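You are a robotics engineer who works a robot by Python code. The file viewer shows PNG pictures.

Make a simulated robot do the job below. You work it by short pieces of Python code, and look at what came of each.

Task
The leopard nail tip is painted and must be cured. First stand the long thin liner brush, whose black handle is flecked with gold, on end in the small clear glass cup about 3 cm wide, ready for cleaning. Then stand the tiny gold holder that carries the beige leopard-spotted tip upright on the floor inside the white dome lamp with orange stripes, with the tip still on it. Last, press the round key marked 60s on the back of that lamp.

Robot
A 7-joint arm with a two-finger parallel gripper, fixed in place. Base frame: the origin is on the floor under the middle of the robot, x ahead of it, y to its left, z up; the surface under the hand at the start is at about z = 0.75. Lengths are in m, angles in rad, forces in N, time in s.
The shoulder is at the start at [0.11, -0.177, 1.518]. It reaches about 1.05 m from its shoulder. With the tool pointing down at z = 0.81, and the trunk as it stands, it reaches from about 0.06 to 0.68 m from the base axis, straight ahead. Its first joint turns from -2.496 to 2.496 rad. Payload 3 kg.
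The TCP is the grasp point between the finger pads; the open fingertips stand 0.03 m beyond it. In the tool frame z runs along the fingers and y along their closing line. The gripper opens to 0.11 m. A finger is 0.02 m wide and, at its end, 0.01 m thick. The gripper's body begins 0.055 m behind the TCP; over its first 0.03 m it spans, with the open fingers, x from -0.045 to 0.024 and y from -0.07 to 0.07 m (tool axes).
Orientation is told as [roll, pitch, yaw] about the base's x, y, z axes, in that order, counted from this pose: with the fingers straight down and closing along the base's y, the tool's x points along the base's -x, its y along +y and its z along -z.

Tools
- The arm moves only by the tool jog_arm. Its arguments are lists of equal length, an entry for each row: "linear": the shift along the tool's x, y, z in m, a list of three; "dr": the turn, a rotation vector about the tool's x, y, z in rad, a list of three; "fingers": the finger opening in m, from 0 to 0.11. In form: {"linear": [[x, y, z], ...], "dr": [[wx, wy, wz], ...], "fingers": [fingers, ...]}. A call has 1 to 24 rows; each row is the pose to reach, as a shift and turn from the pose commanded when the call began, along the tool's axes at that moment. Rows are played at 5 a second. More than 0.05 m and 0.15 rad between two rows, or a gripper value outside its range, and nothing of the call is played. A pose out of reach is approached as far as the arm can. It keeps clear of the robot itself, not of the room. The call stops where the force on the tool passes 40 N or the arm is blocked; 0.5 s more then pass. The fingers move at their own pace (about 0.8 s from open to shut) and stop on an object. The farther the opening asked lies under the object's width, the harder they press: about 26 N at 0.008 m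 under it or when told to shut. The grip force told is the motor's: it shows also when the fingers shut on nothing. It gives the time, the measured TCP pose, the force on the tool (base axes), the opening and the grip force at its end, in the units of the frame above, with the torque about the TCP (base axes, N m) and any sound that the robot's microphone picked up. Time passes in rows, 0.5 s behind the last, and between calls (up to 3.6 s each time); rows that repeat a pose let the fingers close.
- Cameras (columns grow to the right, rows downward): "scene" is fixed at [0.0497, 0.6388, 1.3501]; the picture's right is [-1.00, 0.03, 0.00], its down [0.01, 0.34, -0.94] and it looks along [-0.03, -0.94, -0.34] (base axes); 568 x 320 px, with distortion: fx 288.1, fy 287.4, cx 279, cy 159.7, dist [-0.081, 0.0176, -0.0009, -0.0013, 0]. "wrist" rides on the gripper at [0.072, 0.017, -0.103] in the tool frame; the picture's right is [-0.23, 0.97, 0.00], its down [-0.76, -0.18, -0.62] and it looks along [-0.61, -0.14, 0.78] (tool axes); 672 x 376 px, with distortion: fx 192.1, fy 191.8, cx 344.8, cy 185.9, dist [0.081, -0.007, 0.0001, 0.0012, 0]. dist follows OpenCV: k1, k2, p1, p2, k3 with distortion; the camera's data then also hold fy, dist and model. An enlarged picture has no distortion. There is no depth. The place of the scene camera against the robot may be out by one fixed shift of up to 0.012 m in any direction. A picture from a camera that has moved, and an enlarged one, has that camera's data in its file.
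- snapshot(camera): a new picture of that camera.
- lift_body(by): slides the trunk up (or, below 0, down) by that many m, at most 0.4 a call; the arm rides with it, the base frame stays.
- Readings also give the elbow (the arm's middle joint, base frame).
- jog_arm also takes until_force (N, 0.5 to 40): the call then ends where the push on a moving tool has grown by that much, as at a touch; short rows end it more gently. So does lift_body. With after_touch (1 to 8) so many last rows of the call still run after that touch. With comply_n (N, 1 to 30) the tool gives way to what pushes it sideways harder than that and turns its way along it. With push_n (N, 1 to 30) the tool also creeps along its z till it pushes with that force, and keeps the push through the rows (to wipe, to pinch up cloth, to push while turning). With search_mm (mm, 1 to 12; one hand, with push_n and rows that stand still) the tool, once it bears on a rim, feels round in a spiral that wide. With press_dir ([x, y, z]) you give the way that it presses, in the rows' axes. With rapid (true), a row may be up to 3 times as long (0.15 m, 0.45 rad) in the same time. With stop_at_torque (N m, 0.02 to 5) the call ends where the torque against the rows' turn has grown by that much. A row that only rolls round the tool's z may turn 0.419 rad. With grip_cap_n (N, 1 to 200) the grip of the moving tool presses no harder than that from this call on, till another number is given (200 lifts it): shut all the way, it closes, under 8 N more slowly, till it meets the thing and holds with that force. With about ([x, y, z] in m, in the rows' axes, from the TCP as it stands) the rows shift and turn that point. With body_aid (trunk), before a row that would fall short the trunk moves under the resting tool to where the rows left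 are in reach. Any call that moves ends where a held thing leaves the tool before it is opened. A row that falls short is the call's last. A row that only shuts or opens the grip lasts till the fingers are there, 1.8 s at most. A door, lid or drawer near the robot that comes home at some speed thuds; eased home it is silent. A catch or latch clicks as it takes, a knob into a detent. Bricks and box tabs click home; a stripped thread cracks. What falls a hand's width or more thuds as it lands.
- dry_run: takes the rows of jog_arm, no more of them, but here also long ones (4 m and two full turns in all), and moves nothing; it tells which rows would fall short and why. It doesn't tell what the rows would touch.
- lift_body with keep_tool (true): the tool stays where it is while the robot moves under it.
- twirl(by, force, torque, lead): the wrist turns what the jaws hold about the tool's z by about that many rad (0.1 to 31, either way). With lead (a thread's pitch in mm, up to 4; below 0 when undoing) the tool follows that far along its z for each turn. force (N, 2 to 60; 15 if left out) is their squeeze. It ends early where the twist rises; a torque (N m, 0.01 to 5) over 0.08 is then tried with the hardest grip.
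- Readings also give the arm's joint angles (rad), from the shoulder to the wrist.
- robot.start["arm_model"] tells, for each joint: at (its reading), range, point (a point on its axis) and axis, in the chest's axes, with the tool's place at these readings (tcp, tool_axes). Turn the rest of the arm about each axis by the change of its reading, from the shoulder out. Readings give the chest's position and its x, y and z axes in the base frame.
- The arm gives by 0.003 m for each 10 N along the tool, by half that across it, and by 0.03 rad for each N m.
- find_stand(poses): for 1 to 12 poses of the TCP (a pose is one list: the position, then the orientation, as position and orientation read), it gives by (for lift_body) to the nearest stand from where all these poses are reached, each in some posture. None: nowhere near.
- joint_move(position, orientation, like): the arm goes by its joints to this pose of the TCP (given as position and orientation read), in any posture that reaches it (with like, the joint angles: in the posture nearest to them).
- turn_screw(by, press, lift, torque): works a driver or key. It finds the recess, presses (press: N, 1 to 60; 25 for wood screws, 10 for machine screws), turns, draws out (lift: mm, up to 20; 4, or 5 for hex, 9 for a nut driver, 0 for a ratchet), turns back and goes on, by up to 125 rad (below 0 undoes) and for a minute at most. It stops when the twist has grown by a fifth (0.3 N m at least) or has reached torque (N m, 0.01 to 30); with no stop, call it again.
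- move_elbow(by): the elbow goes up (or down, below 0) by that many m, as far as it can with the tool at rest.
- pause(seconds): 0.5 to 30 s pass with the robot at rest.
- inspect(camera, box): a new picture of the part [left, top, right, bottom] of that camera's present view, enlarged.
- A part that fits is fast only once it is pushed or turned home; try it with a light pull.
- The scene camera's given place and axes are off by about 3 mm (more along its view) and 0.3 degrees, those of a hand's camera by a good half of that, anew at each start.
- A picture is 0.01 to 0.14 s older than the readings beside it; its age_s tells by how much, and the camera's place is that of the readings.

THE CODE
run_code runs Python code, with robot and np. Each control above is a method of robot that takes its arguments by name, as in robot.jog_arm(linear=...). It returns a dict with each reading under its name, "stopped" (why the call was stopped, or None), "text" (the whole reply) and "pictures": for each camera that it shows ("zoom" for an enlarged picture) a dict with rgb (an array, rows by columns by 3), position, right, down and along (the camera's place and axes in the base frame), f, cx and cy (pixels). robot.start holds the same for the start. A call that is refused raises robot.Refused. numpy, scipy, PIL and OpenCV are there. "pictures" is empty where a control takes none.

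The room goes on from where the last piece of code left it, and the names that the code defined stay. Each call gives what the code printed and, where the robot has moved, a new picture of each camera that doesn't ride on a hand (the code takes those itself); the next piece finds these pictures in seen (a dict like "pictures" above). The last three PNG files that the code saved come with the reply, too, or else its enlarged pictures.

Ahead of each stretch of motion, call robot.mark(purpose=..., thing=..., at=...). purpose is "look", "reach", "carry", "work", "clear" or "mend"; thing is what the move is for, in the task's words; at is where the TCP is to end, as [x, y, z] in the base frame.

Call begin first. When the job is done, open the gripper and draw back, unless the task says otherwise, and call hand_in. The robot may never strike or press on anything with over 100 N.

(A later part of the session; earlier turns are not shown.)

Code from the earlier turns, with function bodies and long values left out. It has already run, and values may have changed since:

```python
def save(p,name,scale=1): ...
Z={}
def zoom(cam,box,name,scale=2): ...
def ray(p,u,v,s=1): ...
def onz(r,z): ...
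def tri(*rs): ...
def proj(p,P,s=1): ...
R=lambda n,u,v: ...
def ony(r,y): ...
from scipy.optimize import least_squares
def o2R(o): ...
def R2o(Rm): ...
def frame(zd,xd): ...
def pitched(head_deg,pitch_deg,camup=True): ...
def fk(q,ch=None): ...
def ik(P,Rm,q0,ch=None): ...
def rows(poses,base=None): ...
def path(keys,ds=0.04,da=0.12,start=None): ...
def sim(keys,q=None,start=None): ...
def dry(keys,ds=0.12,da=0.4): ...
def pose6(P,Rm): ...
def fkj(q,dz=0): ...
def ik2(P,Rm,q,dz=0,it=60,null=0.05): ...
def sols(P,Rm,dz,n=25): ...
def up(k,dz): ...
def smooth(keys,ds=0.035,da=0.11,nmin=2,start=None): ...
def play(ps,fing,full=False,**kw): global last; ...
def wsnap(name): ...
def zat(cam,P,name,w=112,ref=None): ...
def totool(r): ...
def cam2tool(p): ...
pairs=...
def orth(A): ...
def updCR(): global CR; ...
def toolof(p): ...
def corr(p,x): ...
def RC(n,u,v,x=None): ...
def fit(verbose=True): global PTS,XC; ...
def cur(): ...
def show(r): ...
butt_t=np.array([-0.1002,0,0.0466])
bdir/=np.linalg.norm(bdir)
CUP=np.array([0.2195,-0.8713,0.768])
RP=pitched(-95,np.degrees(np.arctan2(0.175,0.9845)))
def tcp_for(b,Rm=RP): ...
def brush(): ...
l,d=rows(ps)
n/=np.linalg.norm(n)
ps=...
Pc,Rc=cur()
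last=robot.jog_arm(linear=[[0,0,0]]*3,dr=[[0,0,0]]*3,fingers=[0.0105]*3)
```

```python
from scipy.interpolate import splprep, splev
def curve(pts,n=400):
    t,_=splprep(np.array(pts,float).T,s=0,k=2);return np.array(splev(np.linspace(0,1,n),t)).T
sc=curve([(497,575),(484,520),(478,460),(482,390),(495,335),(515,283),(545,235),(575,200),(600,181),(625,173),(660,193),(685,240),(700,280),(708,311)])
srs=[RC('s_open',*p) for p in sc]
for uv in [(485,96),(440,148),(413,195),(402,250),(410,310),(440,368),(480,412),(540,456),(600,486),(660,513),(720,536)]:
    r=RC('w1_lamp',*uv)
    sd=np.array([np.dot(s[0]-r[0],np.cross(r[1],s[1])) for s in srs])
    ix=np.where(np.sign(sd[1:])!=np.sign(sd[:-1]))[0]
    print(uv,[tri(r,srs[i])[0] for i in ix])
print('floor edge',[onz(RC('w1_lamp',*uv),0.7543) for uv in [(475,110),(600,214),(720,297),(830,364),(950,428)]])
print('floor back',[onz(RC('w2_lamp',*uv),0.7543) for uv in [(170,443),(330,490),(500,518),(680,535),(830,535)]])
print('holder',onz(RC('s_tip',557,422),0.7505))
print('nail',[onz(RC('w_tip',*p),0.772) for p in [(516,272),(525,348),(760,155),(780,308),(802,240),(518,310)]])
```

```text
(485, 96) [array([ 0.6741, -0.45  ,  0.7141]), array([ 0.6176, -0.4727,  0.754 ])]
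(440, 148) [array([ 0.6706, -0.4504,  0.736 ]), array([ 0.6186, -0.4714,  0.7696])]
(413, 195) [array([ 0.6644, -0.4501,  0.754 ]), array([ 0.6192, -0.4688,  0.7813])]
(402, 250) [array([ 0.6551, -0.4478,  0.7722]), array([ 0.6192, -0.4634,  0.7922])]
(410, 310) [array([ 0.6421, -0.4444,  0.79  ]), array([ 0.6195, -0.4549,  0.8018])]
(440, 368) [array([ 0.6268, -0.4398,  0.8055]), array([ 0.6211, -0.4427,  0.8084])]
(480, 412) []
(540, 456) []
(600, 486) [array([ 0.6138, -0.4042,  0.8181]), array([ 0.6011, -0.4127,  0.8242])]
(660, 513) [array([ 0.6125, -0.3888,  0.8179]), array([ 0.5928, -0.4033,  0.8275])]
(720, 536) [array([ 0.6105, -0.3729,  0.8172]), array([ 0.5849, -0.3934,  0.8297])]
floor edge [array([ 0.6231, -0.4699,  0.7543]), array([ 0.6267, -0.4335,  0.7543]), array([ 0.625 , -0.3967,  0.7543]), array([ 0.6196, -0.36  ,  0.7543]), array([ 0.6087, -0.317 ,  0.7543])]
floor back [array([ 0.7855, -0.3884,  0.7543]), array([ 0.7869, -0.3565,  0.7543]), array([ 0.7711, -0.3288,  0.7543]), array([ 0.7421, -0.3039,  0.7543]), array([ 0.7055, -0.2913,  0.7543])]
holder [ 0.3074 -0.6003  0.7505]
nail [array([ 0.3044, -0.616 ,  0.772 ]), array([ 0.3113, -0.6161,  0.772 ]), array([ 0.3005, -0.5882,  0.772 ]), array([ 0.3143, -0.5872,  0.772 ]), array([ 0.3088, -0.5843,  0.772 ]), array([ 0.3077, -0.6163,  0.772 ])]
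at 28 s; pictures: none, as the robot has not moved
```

```python
HOLD=np.array([0.3076,-0.6003,0.750])
def grip_pose(base,head,pit,ahead=0.003,clear=0.0008):
    Rm=pitched(head,pit);h=np.radians(head)
    corner=np.array(base)+[ahead*np.cos(h),ahead*np.sin(h),clear]
    return corner-Rm@np.array([-0.01,0,0.03]),Rm
LAMP=np.array([0.613,-0.395,0.7543])+0.05*np.array([np.cos(np.radians(5.4)),np.sin(np.radians(5.4)),0])
Pc,Rc=cur()
def chain(dz,hl=5.4):
    GH=grip_pose(HOLD,-92,27);GL=grip_pose(LAMP,hl,27)
    k=[(Pc-Rc[:,2]*0.08,Rc),up(((0.28,-0.58,0.86),pitched(-92,25)),dz),up((GH[0]+[0,0.04,0.015],GH[1]),dz),up(GH,dz),up((GH[0]+[0,0.01,0.03],GH[1]),dz),
       up(((0.40,-0.50,0.80),pitched(-55,27)),dz),up(((0.50,-0.43,0.795),pitched(-15,27)),dz),up((GL[0]+[-0.08,-0.008,0.006],GL[1]),dz),up(GL,dz)]
    return k
for dz in (0,-0.05,-0.1,0.04):
    print('trunk',-0.1-dz);dry(chain(dz),0.08,0.3)
```

```text
trunk -0.1
19 rows
would fall short: row 17, 18 (row 17: joint 3 at its end (1 is at the shoulder); short by 0.022 m and 0.105 rad; another posture of the arm reaches the last pose; with body_aid the robot looks for a place from which the rows are in reach)
trunk -0.05
19 rows
every row is in reach
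trunk 0.0
19 rows
every row is in reach
trunk -0.14
19 rows
would fall short: row 17, 18, 19 (row 17: joint 3, 7 at its end (1 is at the shoulder); short by 0.026 m and 0.14 rad; another posture of the arm reaches the last pose; with body_aid the robot looks for a place from which the rows are in reach)
at 28 s; pictures: scene
```

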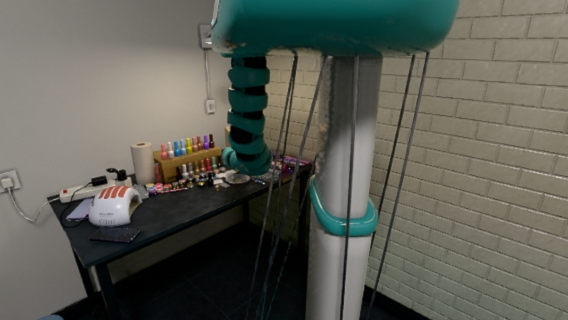

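```python
k=chain(0)[:4]+chain(-0.07)[5:]
dry(k,0.08,0.3)
hz=Rc[:,2].copy();hz[2]=0;hz/=np.linalg.norm(hz)
robot.mark(purpose='clear',thing='liner brush',at=list(map(float,Pc-hz*0.09+[0,0,0.008])))
ps=[(Pc,Rc),(Pc,Rc),(Pc-hz*0.004,Rc),(Pc-hz*0.015,Rc),(Pc-hz*0.035+[0,0,0.002],Rc),(Pc-hz*0.06+[0,0,0.005],Rc),(Pc-hz*0.09+[0,0,0.008],Rc)]
GH=grip_pose(HOLD,-92,27)
PRE=(GH[0]+np.array([0.001,0.042,0.022]),GH[1])
ps2=smooth([((0.262,-0.645,0.875),pitched(-94,20)),((0.295,-0.555,0.84),pitched(-92,27)),PRE],ds=0.03,start=ps[-1])
print(len(ps),len(ps2))
play(ps,[0.028]*len(ps))
wsnap('w8')
```

```text
18 rows
every row is in reach
7 10
t 30.6 P [ 0.231 -0.756  0.881] read [0.2309, -0.7548, 0.8809] z [-0.0895 -0.9799 -0.1783] y [-0.9958  0.0912 -0.0017] F [0.9, -0.1, 0.3] gap 0.0284 0.0 stop None
   q [0.618, -0.037, 0.449, 0.407, -0.518, -0.361, -1.578] el [0.0893, -0.3817, 0.9461] trunk [-0.724, 0.166]
at 31 s; pictures: scene, w8.png
```

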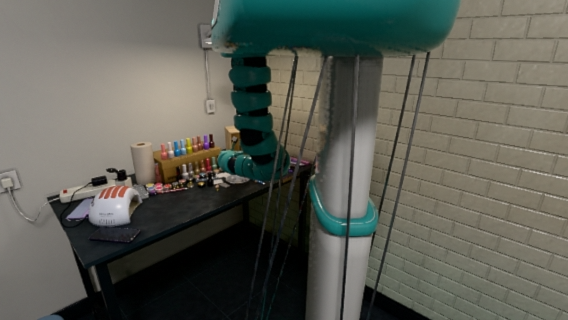

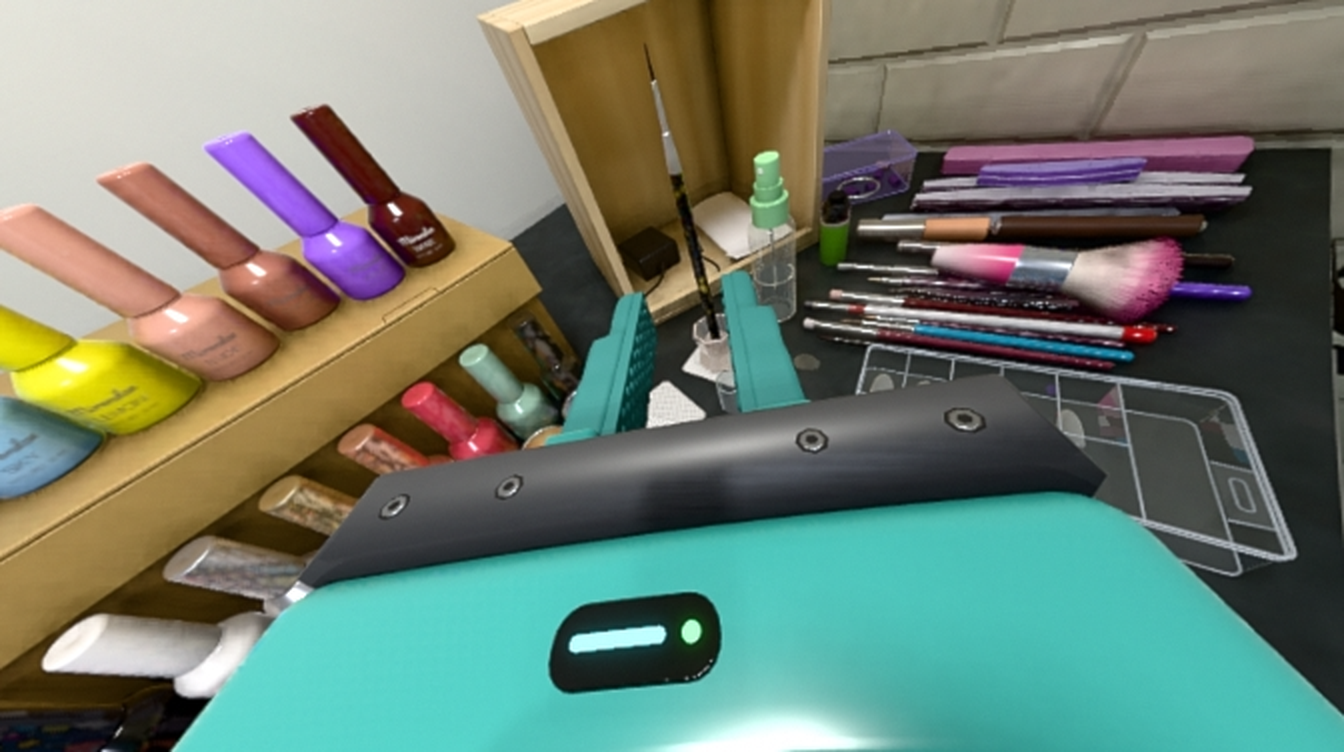

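```python
zoom('wrist',[310,135,400,190],'w8_cup')
ps2=smooth([((0.262,-0.645,0.875),pitched(-94,20)),((0.297,-0.555,0.84),pitched(-92,27)),PRE],ds=0.03)
print(PRE[0],GH[0],len(ps2))
robot.mark(purpose='reach',thing='gold holder with the leopard tip',at=list(map(float,GH[0])))
play(ps2,0.028)
wsnap('w9')
zat('wrist',HOLD+[0,0,0.012],'w9_h',w=112)
```

```text
w8_cup (378, 672, 3) 1323.2 266.9 349.2
[ 0.3093 -0.5391  0.7953] [ 0.3083 -0.5811  0.7733] 10
t 33.0 P [ 0.3074 -0.5372  0.7971] read [0.3077, -0.5361, 0.796] z [-0.0331 -0.8933 -0.4482] y [-0.9994  0.0358  0.0023] F [-0.3, -0.5, 0.3] gap 0.0284 0.1 stop None
   q [0.255, -0.134, 0.325, 0.531, -0.522, -0.56, -1.567] el [0.0994, -0.289, 0.9177] trunk [-0.724, 0.166]
w9_h (378, 672, 3) 1161.3 346.9 492.9
at 33 s; pictures: scene, w8_cup.png, w9.png, w9_h.png
```

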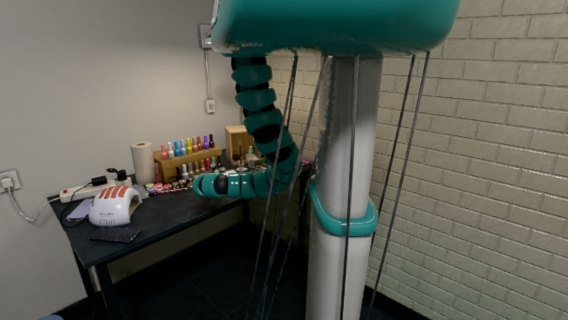

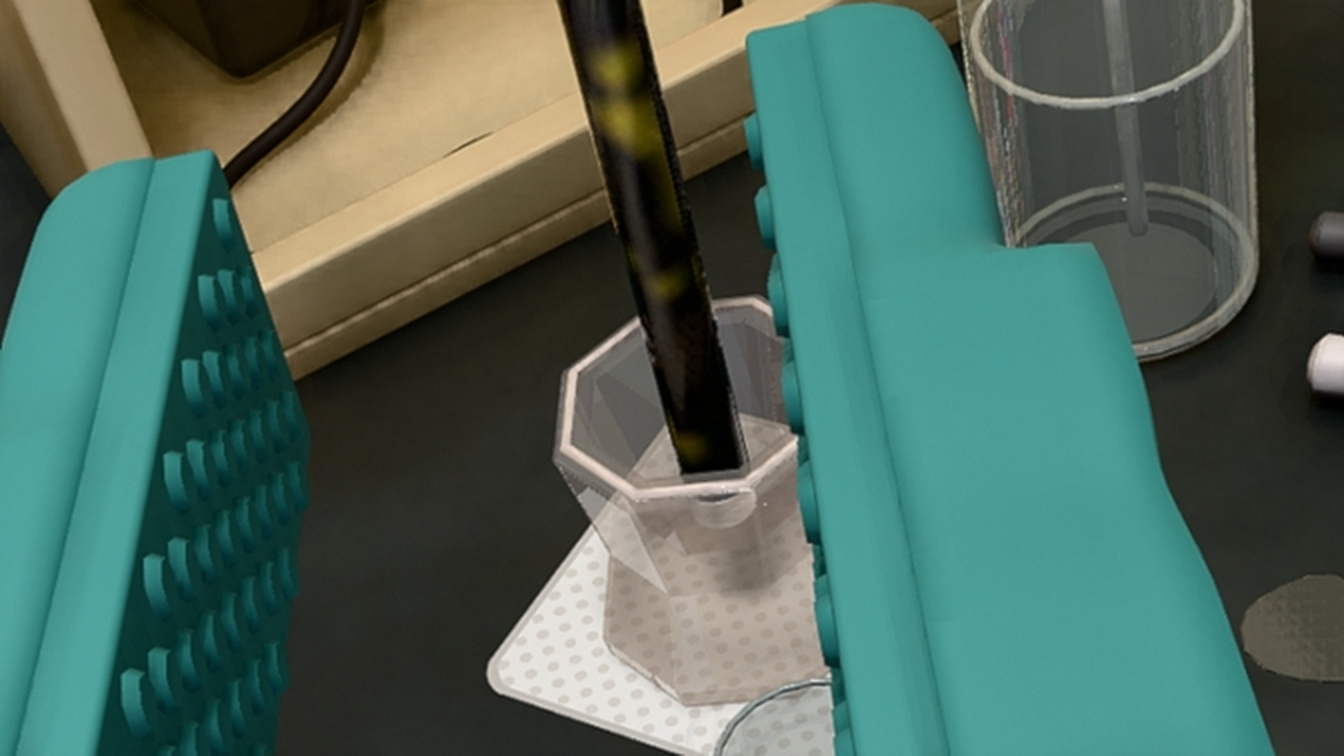

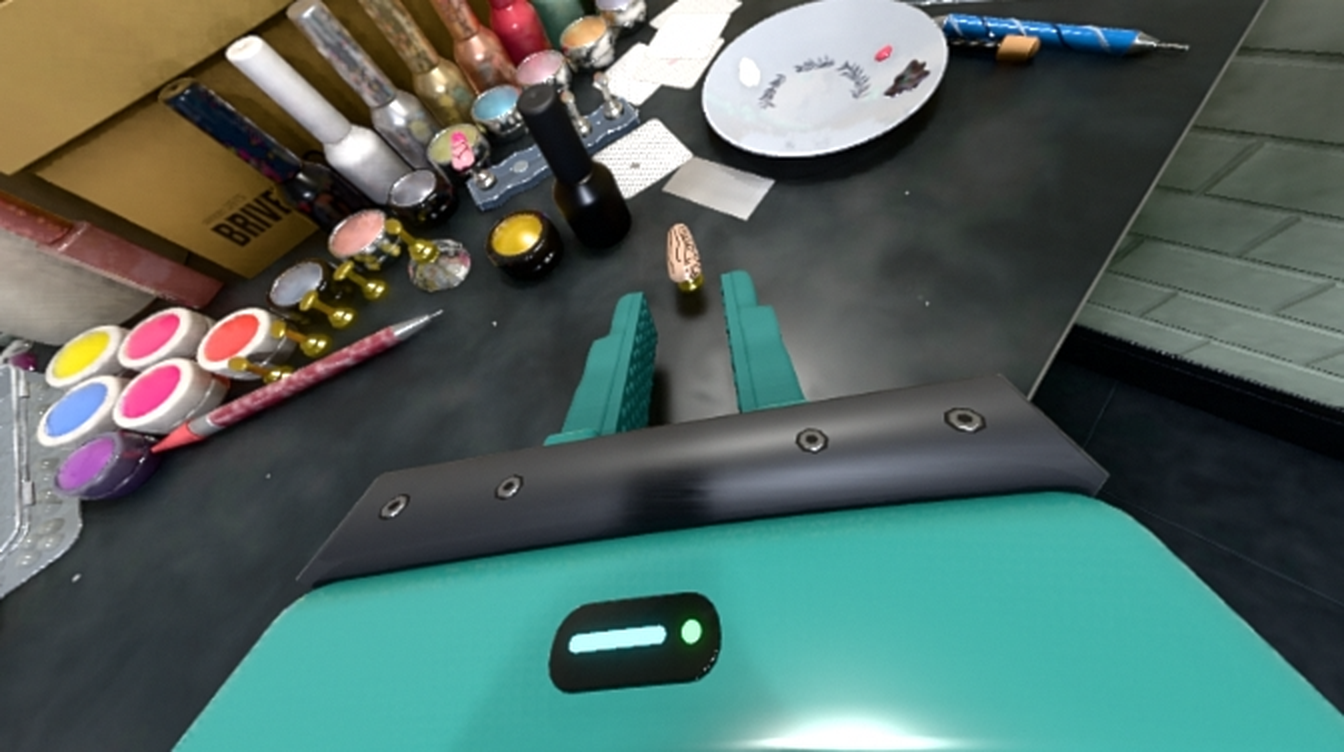

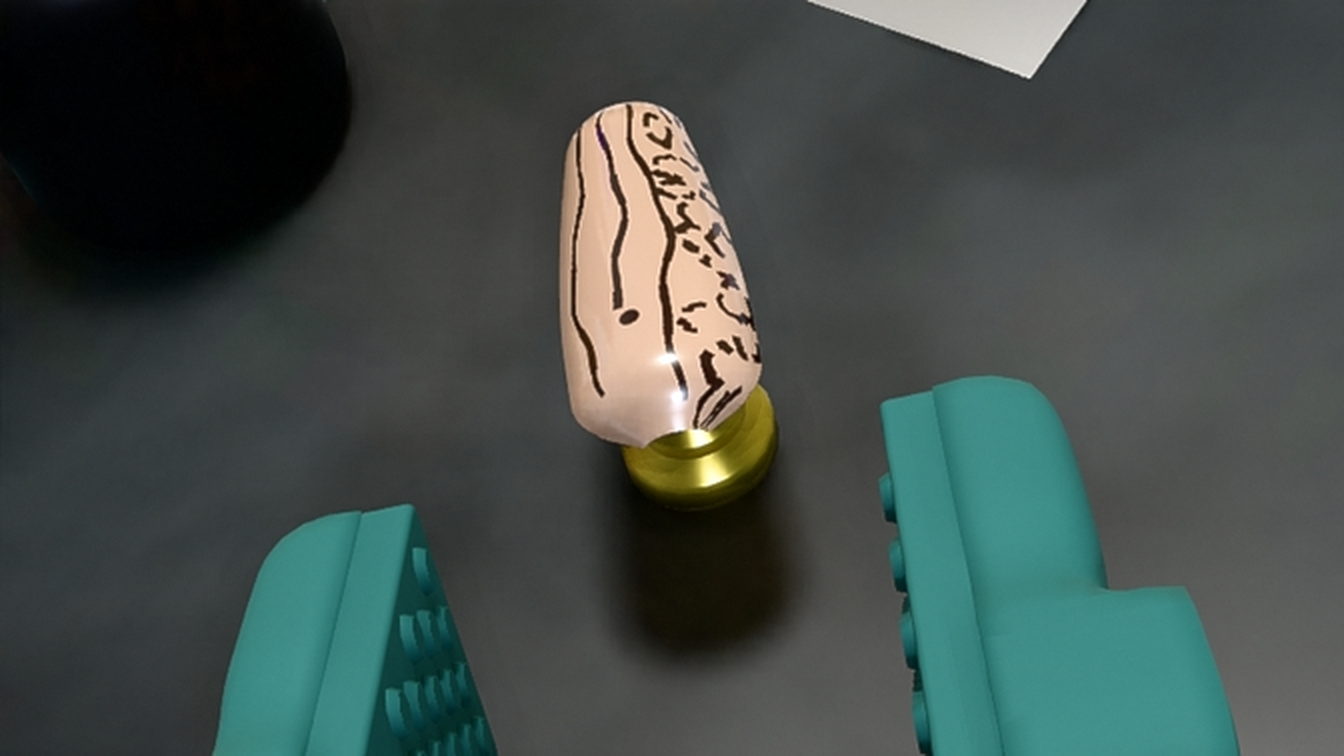

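```python
print('dot',tri(RC('w9_h',629,317),RC('w_tip',731,262)))
print('line end',tri(RC('w9_h',602,396),RC('w_tip',778,284)))
print('line end2',tri(RC('w9_h',686,400),RC('w_tip',790,212)))
print('wipe',tri(RC('w9_h',1030,77),RC('s_tip',792,342)))
def circ(pts):
    pts=np.array(pts)[:,:2];s=least_squares(lambda x:np.linalg.norm(pts-x[:2],axis=1)-x[2],np.r_[pts.mean(0),0.007]);return s.x,np.abs(s.fun).max()
sil=[(622,455),(630,478),(655,501),(695,510),(735,500),(765,473),(777,440),(774,408),(762,386)]
for z in (0.7505,0.7515,0.753): print(z,circ([onz(RC('w9_h',*p),z) for p in sil]))
for z in (0.769,0.771,0.773):
    print(z,[onz(RC('w9_h',*p),z)[:2] for p in [(560,270),(563,340),(574,413),(745,275),(757,320),(762,375),(575,135),(680,115)]])
    print(z,[onz(RC('w_tip',*p),z)[:2] for p in [(650,341),(720,328),(775,314),(660,183),(715,164),(760,154)]])
zoom('wrist',[322,105,378,150],'w9_h2')
```

```text
dot (array([ 0.3083, -0.5932,  0.7773]), [0.0005307402103446623, 0.000530740210344565])
line end (array([ 0.3114, -0.588 ,  0.7757]), [0.0005829635861215275, 0.0005829635861214532])
line end2 (array([ 0.3054, -0.5861,  0.7754]), [0.0005866963215543852, 0.0005866963215544542])
wipe (array([ 0.2725, -0.6327,  0.7498]), [0.0005372947619445953, 0.000537294761944815])
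0.7505 (array([ 0.3065, -0.6021,  0.0069]), np.float64(0.00032229833204299764))
0.7515 (array([ 0.3064, -0.6013,  0.0069]), np.float64(0.00032025416837365515))
0.753 (array([ 0.3063, -0.6001,  0.0068]), np.float64(0.0003171879228628747))
0.769 [array([ 0.3135, -0.6069]), array([ 0.3141, -0.5999]), array([ 0.3141, -0.5927]), array([ 0.2993, -0.6018]), array([ 0.299 , -0.5972]), array([ 0.2995, -0.5919]), array([ 0.3107, -0.6204]), array([ 0.302 , -0.6196])]
0.769 [array([ 0.3141, -0.6016]), array([ 0.3147, -0.5936]), array([ 0.3149, -0.5873]), array([ 0.3004, -0.5988]), array([ 0.3001, -0.5927]), array([ 0.3004, -0.5877])]
0.771 [array([ 0.3132, -0.605 ]), array([ 0.3138, -0.5982]), array([ 0.3137, -0.5911]), array([ 0.2992, -0.6   ]), array([ 0.2989, -0.5955]), array([ 0.2994, -0.5903]), array([ 0.3104, -0.6183]), array([ 0.3018, -0.6175])]
0.771 [array([ 0.314 , -0.6019]), array([ 0.3146, -0.5939]), array([ 0.3148, -0.5876]), array([ 0.3003, -0.5991]), array([ 0.3001, -0.593 ]), array([ 0.3004, -0.588 ])]
0.773 [array([ 0.3129, -0.6032]), array([ 0.3135, -0.5964]), array([ 0.3134, -0.5894]), array([ 0.2991, -0.5982]), array([ 0.2988, -0.5937]), array([ 0.2993, -0.5886]), array([ 0.3101, -0.6163]), array([ 0.3017, -0.6155])]
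0.773 [array([ 0.3139, -0.6021]), array([ 0.3145, -0.5942]), array([ 0.3147, -0.588 ]), array([ 0.3003, -0.5994]), array([ 0.3001, -0.5933]), array([ 0.3004, -0.5884])]
w9_h2 (378, 672, 3) 1643.2 291.9 683.3
at 33 s; pictures: w9_h2.png
```

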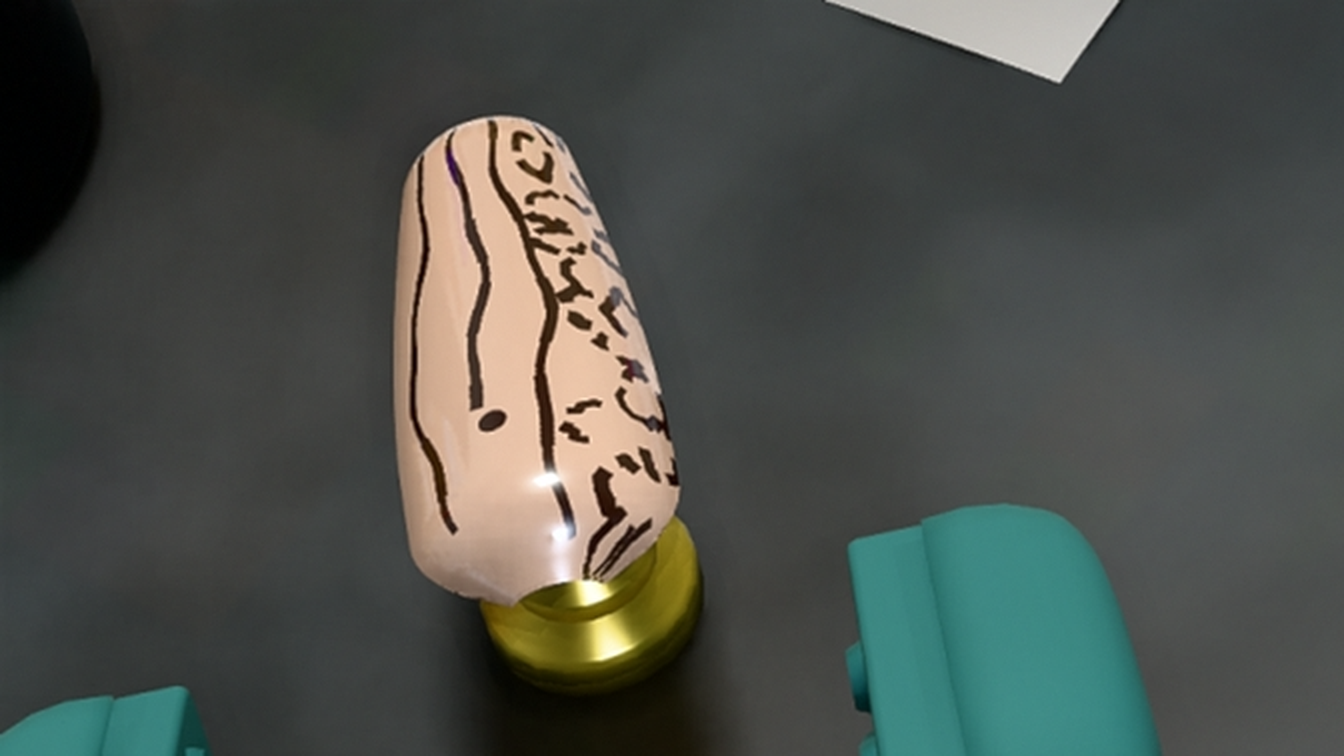

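```python
HOLD=np.array([0.3064,-0.6012,0.7504])
GH=grip_pose(HOLD,-90.3,27,ahead=0.0015,clear=0.002)
def corner():
    P,Rm=cur();c=P+Rm@np.array([-0.01,0,0.03]);print('corner',c,'pitch',np.degrees(np.arcsin(-Rm[2,2])),'head',np.degrees(np.arctan2(Rm[1,2],Rm[0,2])));return c
robot.mark(purpose='reach',thing='gold holder with the leopard tip',at=list(map(float,GH[0])))
ps=smooth([(GH[0]+[0,0.016,0.005],GH[1]),GH],ds=0.007)
play(ps,0.028,until_force=3);corner()
zat('wrist',HOLD+[0,0,0.012],'w10_h',w=112)
```

```text
t 35.3 P [ 0.3063 -0.5801  0.7733] read [0.307, -0.5796, 0.7724] z [-0.0059 -0.8879 -0.4599] y [-1.      0.007  -0.0007] F [-0.2, 2.1, 3.1] gap 0.0284 0.0 stop None
   q [0.325, -0.113, 0.34, 0.483, -0.463, -0.487, -1.566] el [0.1015, -0.3065, 0.9136] trunk [-0.724, 0.166]
corner [ 0.3061 -0.6022  0.7506] pitch 27.383159762825233 head -90.38391736704892
w10_h (378, 672, 3) 1159.7 340.9 362.0
at 35 s; pictures: scene, w10_h.png
```

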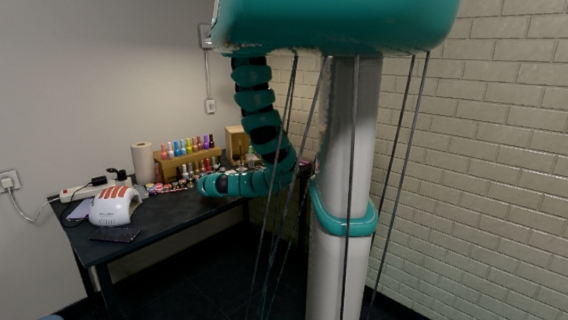

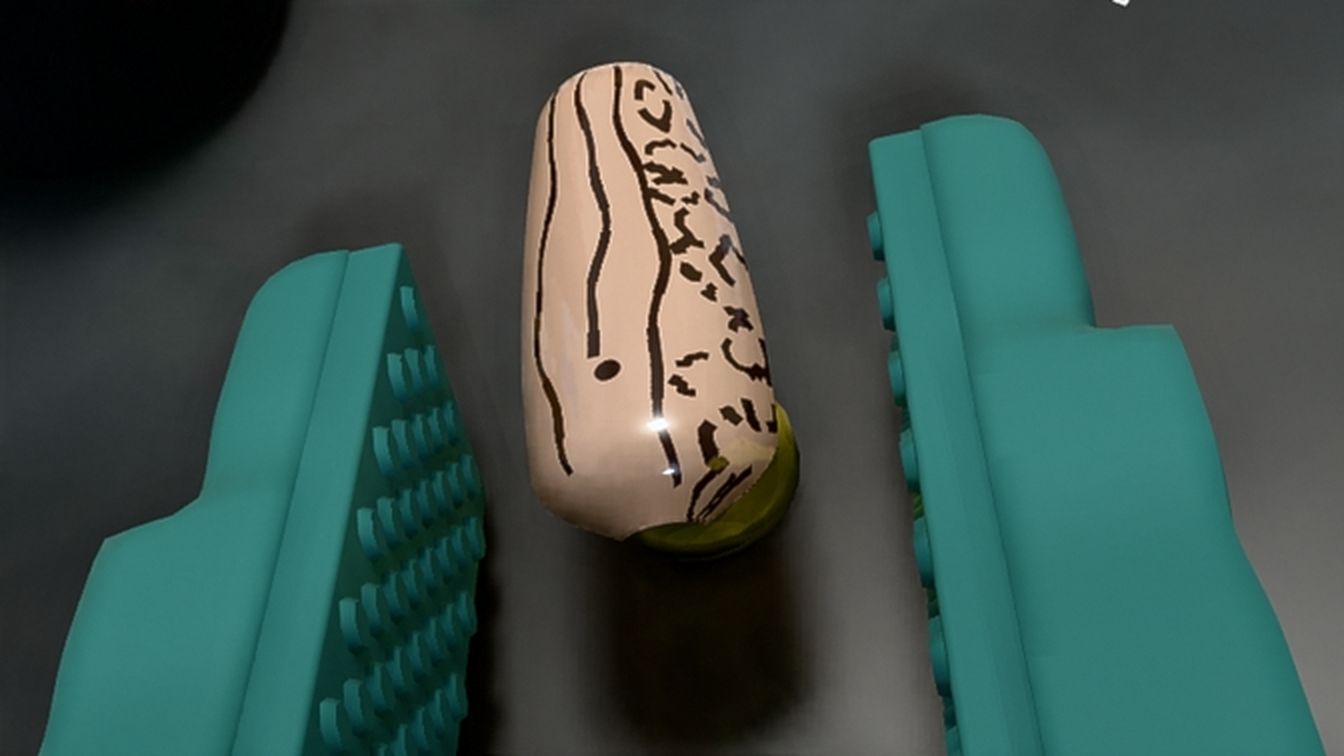

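```python
sil=[(781,408),(794,435),(800,468),(787,508),(750,544),(700,559),(655,552)]
def circf(pts,r):
    pts=np.array(pts)[:,:2];s=least_squares(lambda x:np.linalg.norm(pts-x,axis=1)-r,HOLD[:2]);return s.x,np.abs(s.fun).max()
for z in (0.7505,0.7515,0.753): print(z,circf([onz(RC('w10_h',*p),z) for p in sil],0.0069))
print(tri(RC('w10_h',607,369),RC('w9_h',629,317)),tri(RC('w10_h',607,369),RC('w_tip',731,262)))
for z in (0.770,0.772):
    print(z,[onz(RC('w10_h',*p),z)[:2] for p in [(521,330),(523,410),(533,495),(763,330),(774,390),(778,445)]])
P,Rm=cur()
for uv in [(399,244),(869,142)]:
    o,d=RC('w10_h',*uv);o=Rm.T@(o-P);d=Rm.T@d;print(o+d*(0.03-o[2])/d[2])
```

```text
0.7505 (array([ 0.3066, -0.6016]), np.float64(0.00016490595611262475))
0.7515 (array([ 0.3065, -0.6011]), np.float64(0.00017611758290991732))
0.753 (array([ 0.3064, -0.6002]), np.float64(0.0002175342504877574))
(array([ 0.3076, -0.5931,  0.7773]), [9.590250994826294e-05, 9.590250994840141e-05]) (array([ 0.3082, -0.5932,  0.777 ]), [0.0006125282027881804, 0.0006125282027881446])
0.77 [array([ 0.3137, -0.602 ]), array([ 0.3141, -0.5963]), array([ 0.314 , -0.5904]), array([ 0.2992, -0.5984]), array([ 0.2991, -0.5941]), array([ 0.2994, -0.5904])]
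0.772 [array([ 0.3133, -0.6006]), array([ 0.3137, -0.595 ]), array([ 0.3136, -0.5892]), array([ 0.2991, -0.597 ]), array([ 0.299 , -0.5929]), array([ 0.2992, -0.5892])]
[ 0.01   -0.0153  0.03  ]
[0.01   0.0148 0.03  ]
at 35 s; pictures: none, as the robot has not moved
```

```python
P,Rm=cur()
play([(P+[0.0003,0,0.001],Rm)]*8,[0.028,0.028,0,0,0,0,0,0],grip_cap_n=6,full=True);corner()
zat('wrist',HOLD+[0,0,0.012],'w11_h',w=112)
```

```text
time_s: 38.3
position: [0.3069, -0.5799, 0.774]
orientation: [0.0, 1.095, 1.567]
contact_force: [0.1, 0.4, 0.1]
mean force: [0.04, -0.02, 0.19]
moment: [-0.01, 0.04, 0.05]
finger_gap: 0.0134
gripper_force: 6.0
joint angles: [0.325, -0.113, 0.342, 0.483, -0.461, -0.489, -1.567]
elbow: [0.0986, -0.3082, 0.9108]
joints allow a turn about the tool's z of: [6.283, -1.92]
trunk travel left (down, up): [-0.724, 0.166]
chest position: [0.0004, -0.0029, 1.3318]
chest axes: [[1.0, 0.0, -0.0003], [0.0, 1.0, 0.002], [0.0003, -0.002, 1.0]]
t 38.3 P [ 0.3076 -0.5801  0.7744] read [0.3069, -0.5799, 0.774] z [-0.0039 -0.8898 -0.4564] y [-1.      0.004   0.0006] F [0.1, 0.4, 0.1] gap 0.0134 6.0 stop None
   q [0.325, -0.113, 0.342, 0.483, -0.461, -0.489, -1.567] el [0.0986, -0.3082, 0.9108] trunk [-0.724, 0.166]
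corner [ 0.3075 -0.6023  0.7518] pitch 27.154190952634718 head -90.24976224740617
w11_h (378, 672, 3) 1160.5 329.3 356.1
at 38 s; pictures: scene, w11_h.png
```

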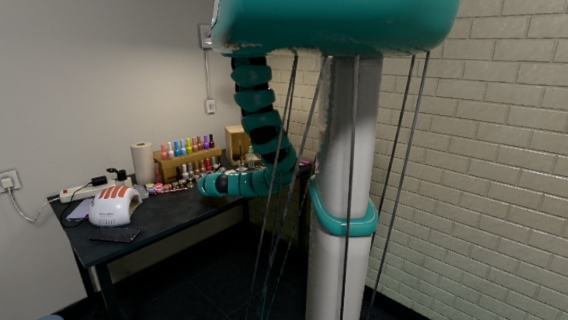

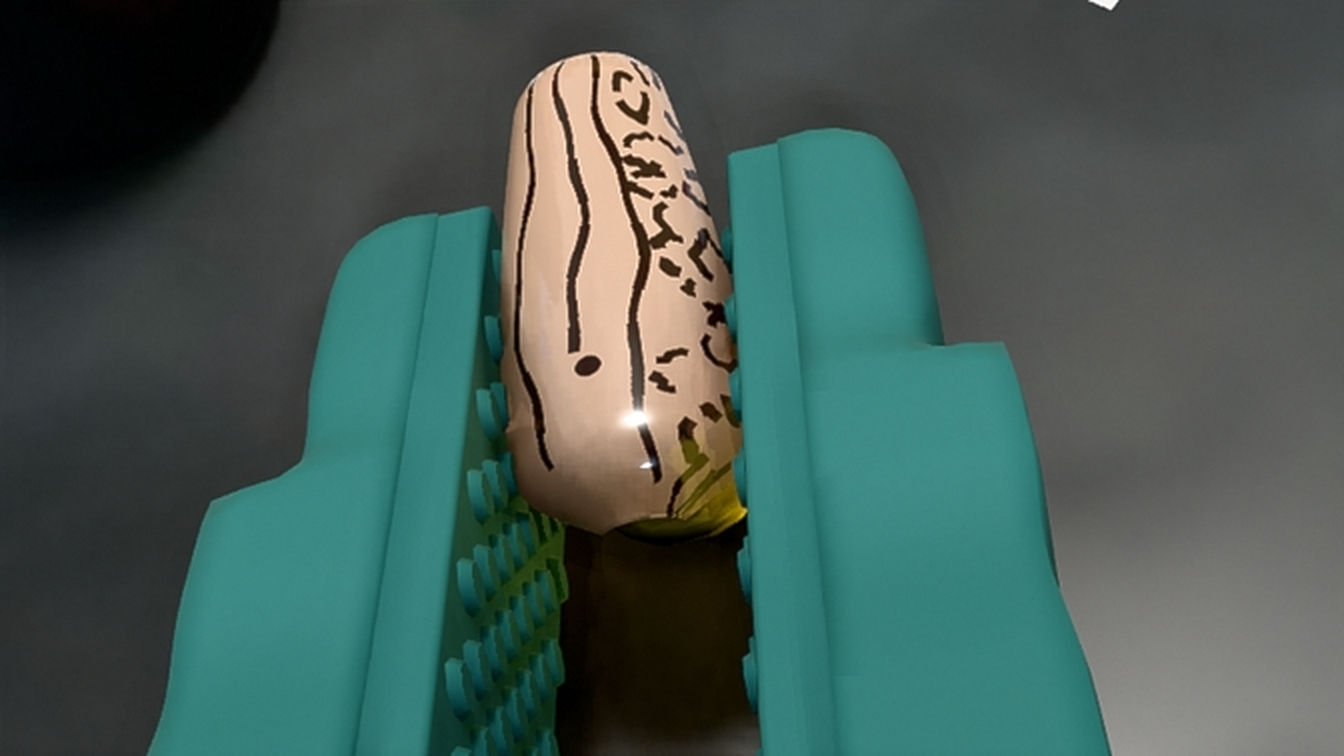

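```python
Ph,Rh=cur()
hold_t=Rh.T@(np.array([Ph[0]-0.0001,-0.6012,0.7504])-Ph);hold_t[1]=0;up_t=Rh.T@np.array([0,0,1.]);print(hold_t,up_t)
robot.mark(purpose='carry',thing='gold holder with the leopard tip',at=list(map(float,grip_pose(LAMP,5.4,27)[0])))
play(smooth([(Ph+[0,0.001,0.012],Rh)],ds=0.004),0.0);corner()
bx=[int(v) for v in (287,128,399,191)]
def inhand(name):
    p=Z['w11_h'];z=zat('wrist',cur()[0]+cur()[1]@(Rh.T@(HOLD+[0,0,0.012]-Ph)),name,w=112);return z
inhand('w12_h')
```

```text
[-0.0117  0.      0.0297] [ 0.8898  0.0006 -0.4564]
t 39.6 P [ 0.3069 -0.5798  0.7856] read [0.3081, -0.5792, 0.7864] z [-0.0033 -0.8897 -0.4565] y [-1.      0.0042 -0.001 ] F [-0.5, -0.8, -0.5] gap 0.0134 6.1 stop None
   q [0.349, -0.115, 0.358, 0.497, -0.433, -0.499, -1.588] el [0.0959, -0.3086, 0.9204] trunk [-0.724, 0.166]
corner [ 0.3068 -0.602   0.763 ] pitch 27.15993461260815 head -90.21269414411088
w12_h (378, 672, 3) 1160.5 329.3 356.1
at 40 s; pictures: scene, w12_h.png
```

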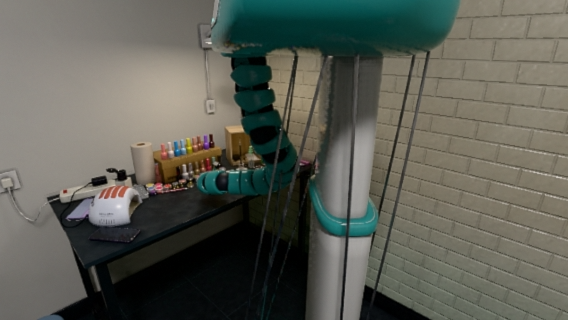

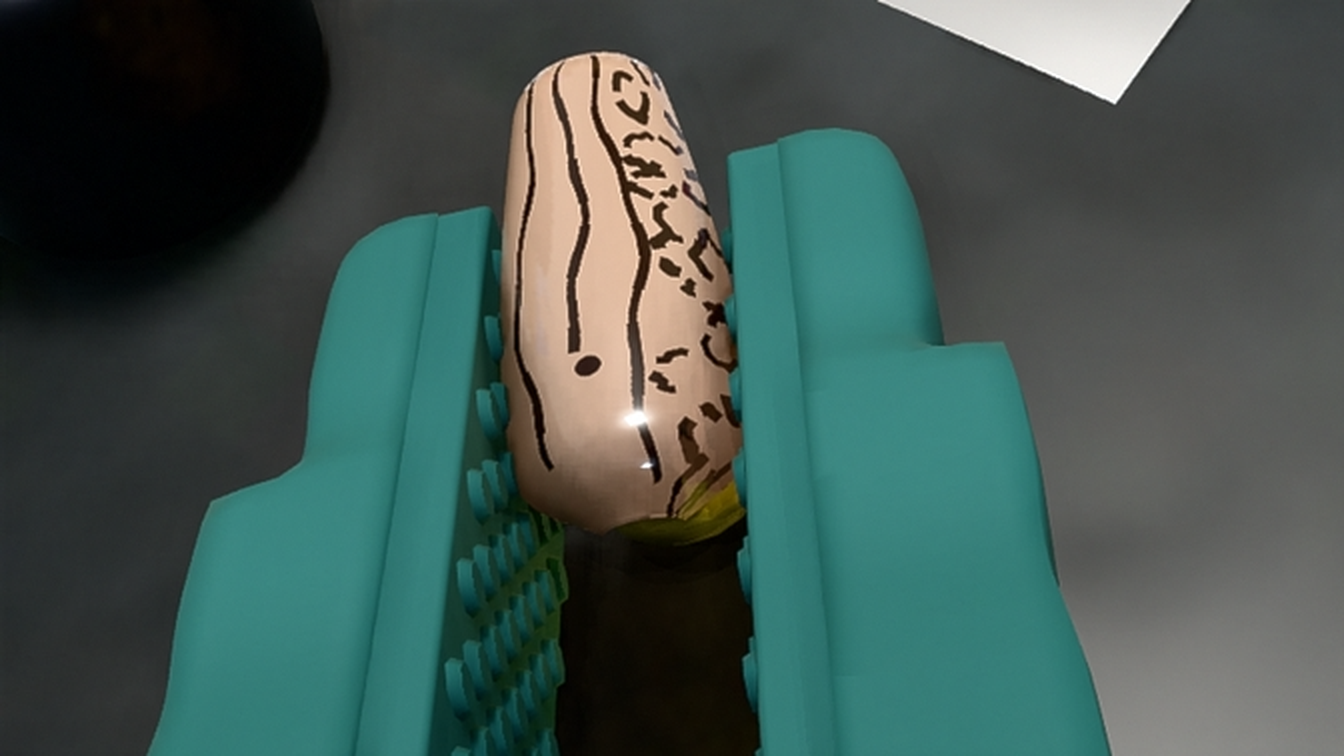

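```python
PIT=np.degrees(np.arcsin(0.4564))
def hp(base,head):
    Rm=pitched(head,PIT);return np.array(base)-Rm@hold_t,Rm
LD=np.array([np.cos(np.radians(5.4)),np.sin(np.radians(5.4)),0]);ARCH=np.array([0.613,-0.395,0.7543])
keysL=[hp((0.41,-0.535,0.815),-58),hp((0.505,-0.445,0.795),-18),hp(ARCH-0.035*LD+[0,0,0.012],5.4)]
dry([up(k,-0.06) for k in keysL+[hp(ARCH+0.05*LD,5.4)]],0.04,0.13)
last=robot.lift_body(by=0.06);show(last)
ps=smooth(keysL,ds=0.025,da=0.085);print(len(ps))
l,d=rows(ps);t=robot.dry_run(linear=l,dr=d,fingers=[0.0]*len(l))['text'];print(t)
if 'every row' in t and len(ps)<=24:
    play(ps,0.0);corner();inhand('w13_h');wsnap('w13')
```

```text
18 rows
every row is in reach
t 40.9 P [ 0.3077 -0.5787  0.8451] read [0.3083, -0.5782, 0.8449] z [-0.0047 -0.8895 -0.4568] y [-1.      0.0054 -0.0003] F [-0.4, 0.7, -0.4] gap 0.0134 5.4 stop None
   q [0.353, -0.115, 0.349, 0.499, -0.447, -0.497, -1.597] el [0.0986, -0.3092, 0.9753] trunk [-0.784, 0.106]
23
every row is in reach
t 46.0 P [ 0.5569 -0.3977  0.7918] read [0.5575, -0.3982, 0.7922] z [ 0.8859  0.0842 -0.4561] y [ 0.0943 -0.9955 -0.0005] F [0.6, -0.9, -0.4] gap 0.0134 5.4 stop None
   q [-0.227, -0.108, 0.508, 0.293, -0.304, 0.075, -1.789] el [0.1624, -0.3896, 1.0052] trunk [-0.784, 0.106]
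corner [ 0.579  -0.3956  0.7693] pitch 27.135821361220913 head 5.4264058460066185
w13_h (378, 672, 3) 1160.5 329.3 356.1
at 46 s; pictures: scene, w13_h.png, w13.png
```

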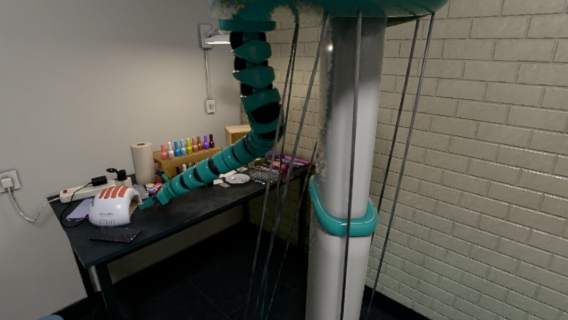

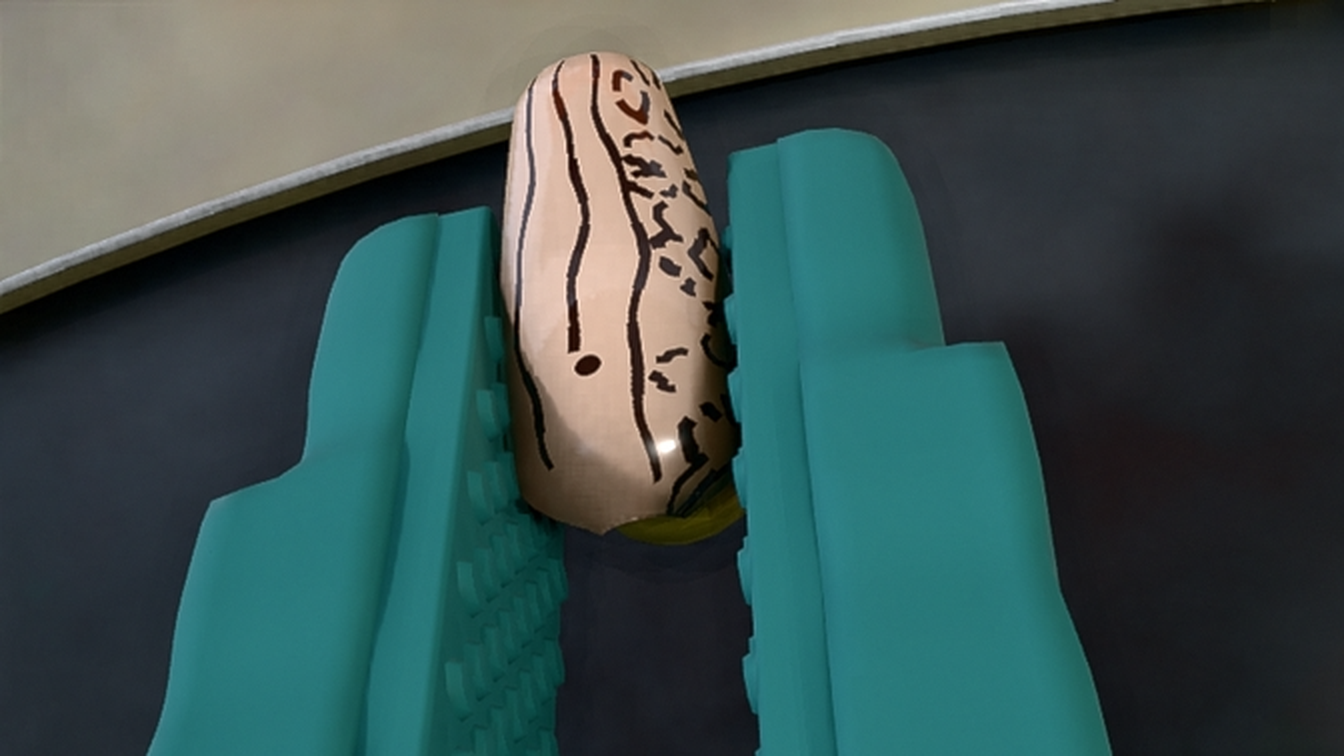

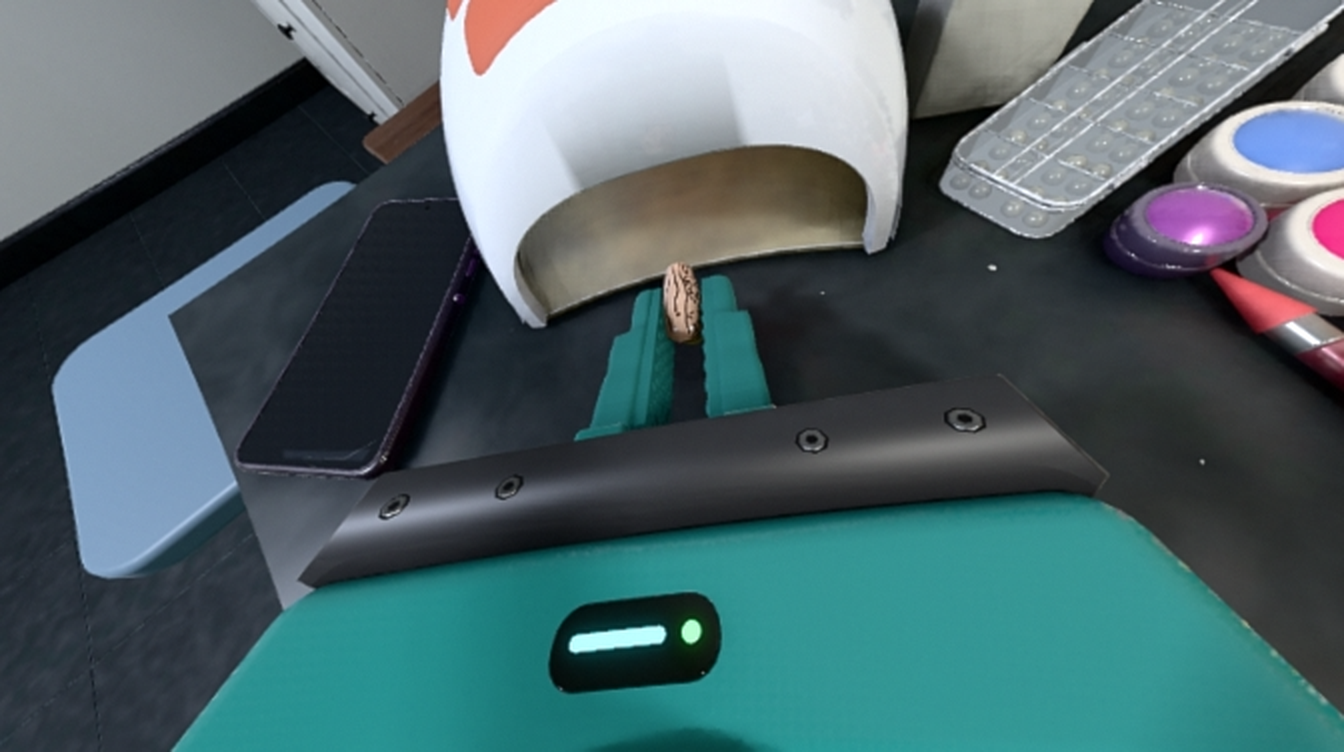

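```python
zoom('wrist',[245,55,465,179],'w13_l')
zoom('scene',[112,180,192,225],'s13')
zat('scene',(0.2195,-0.8713,0.85),'s13_cup',w=90)
```

```text
w13_l (378, 672, 3) 601.7 306.8 397.7
s13 (319, 568, 3) 1941.9 1158.3 -137.3
s13_cup (319, 568, 3) 1806.8 536.3 208.0
at 46 s; pictures: w13_l.png, s13.png, s13_cup.png
```

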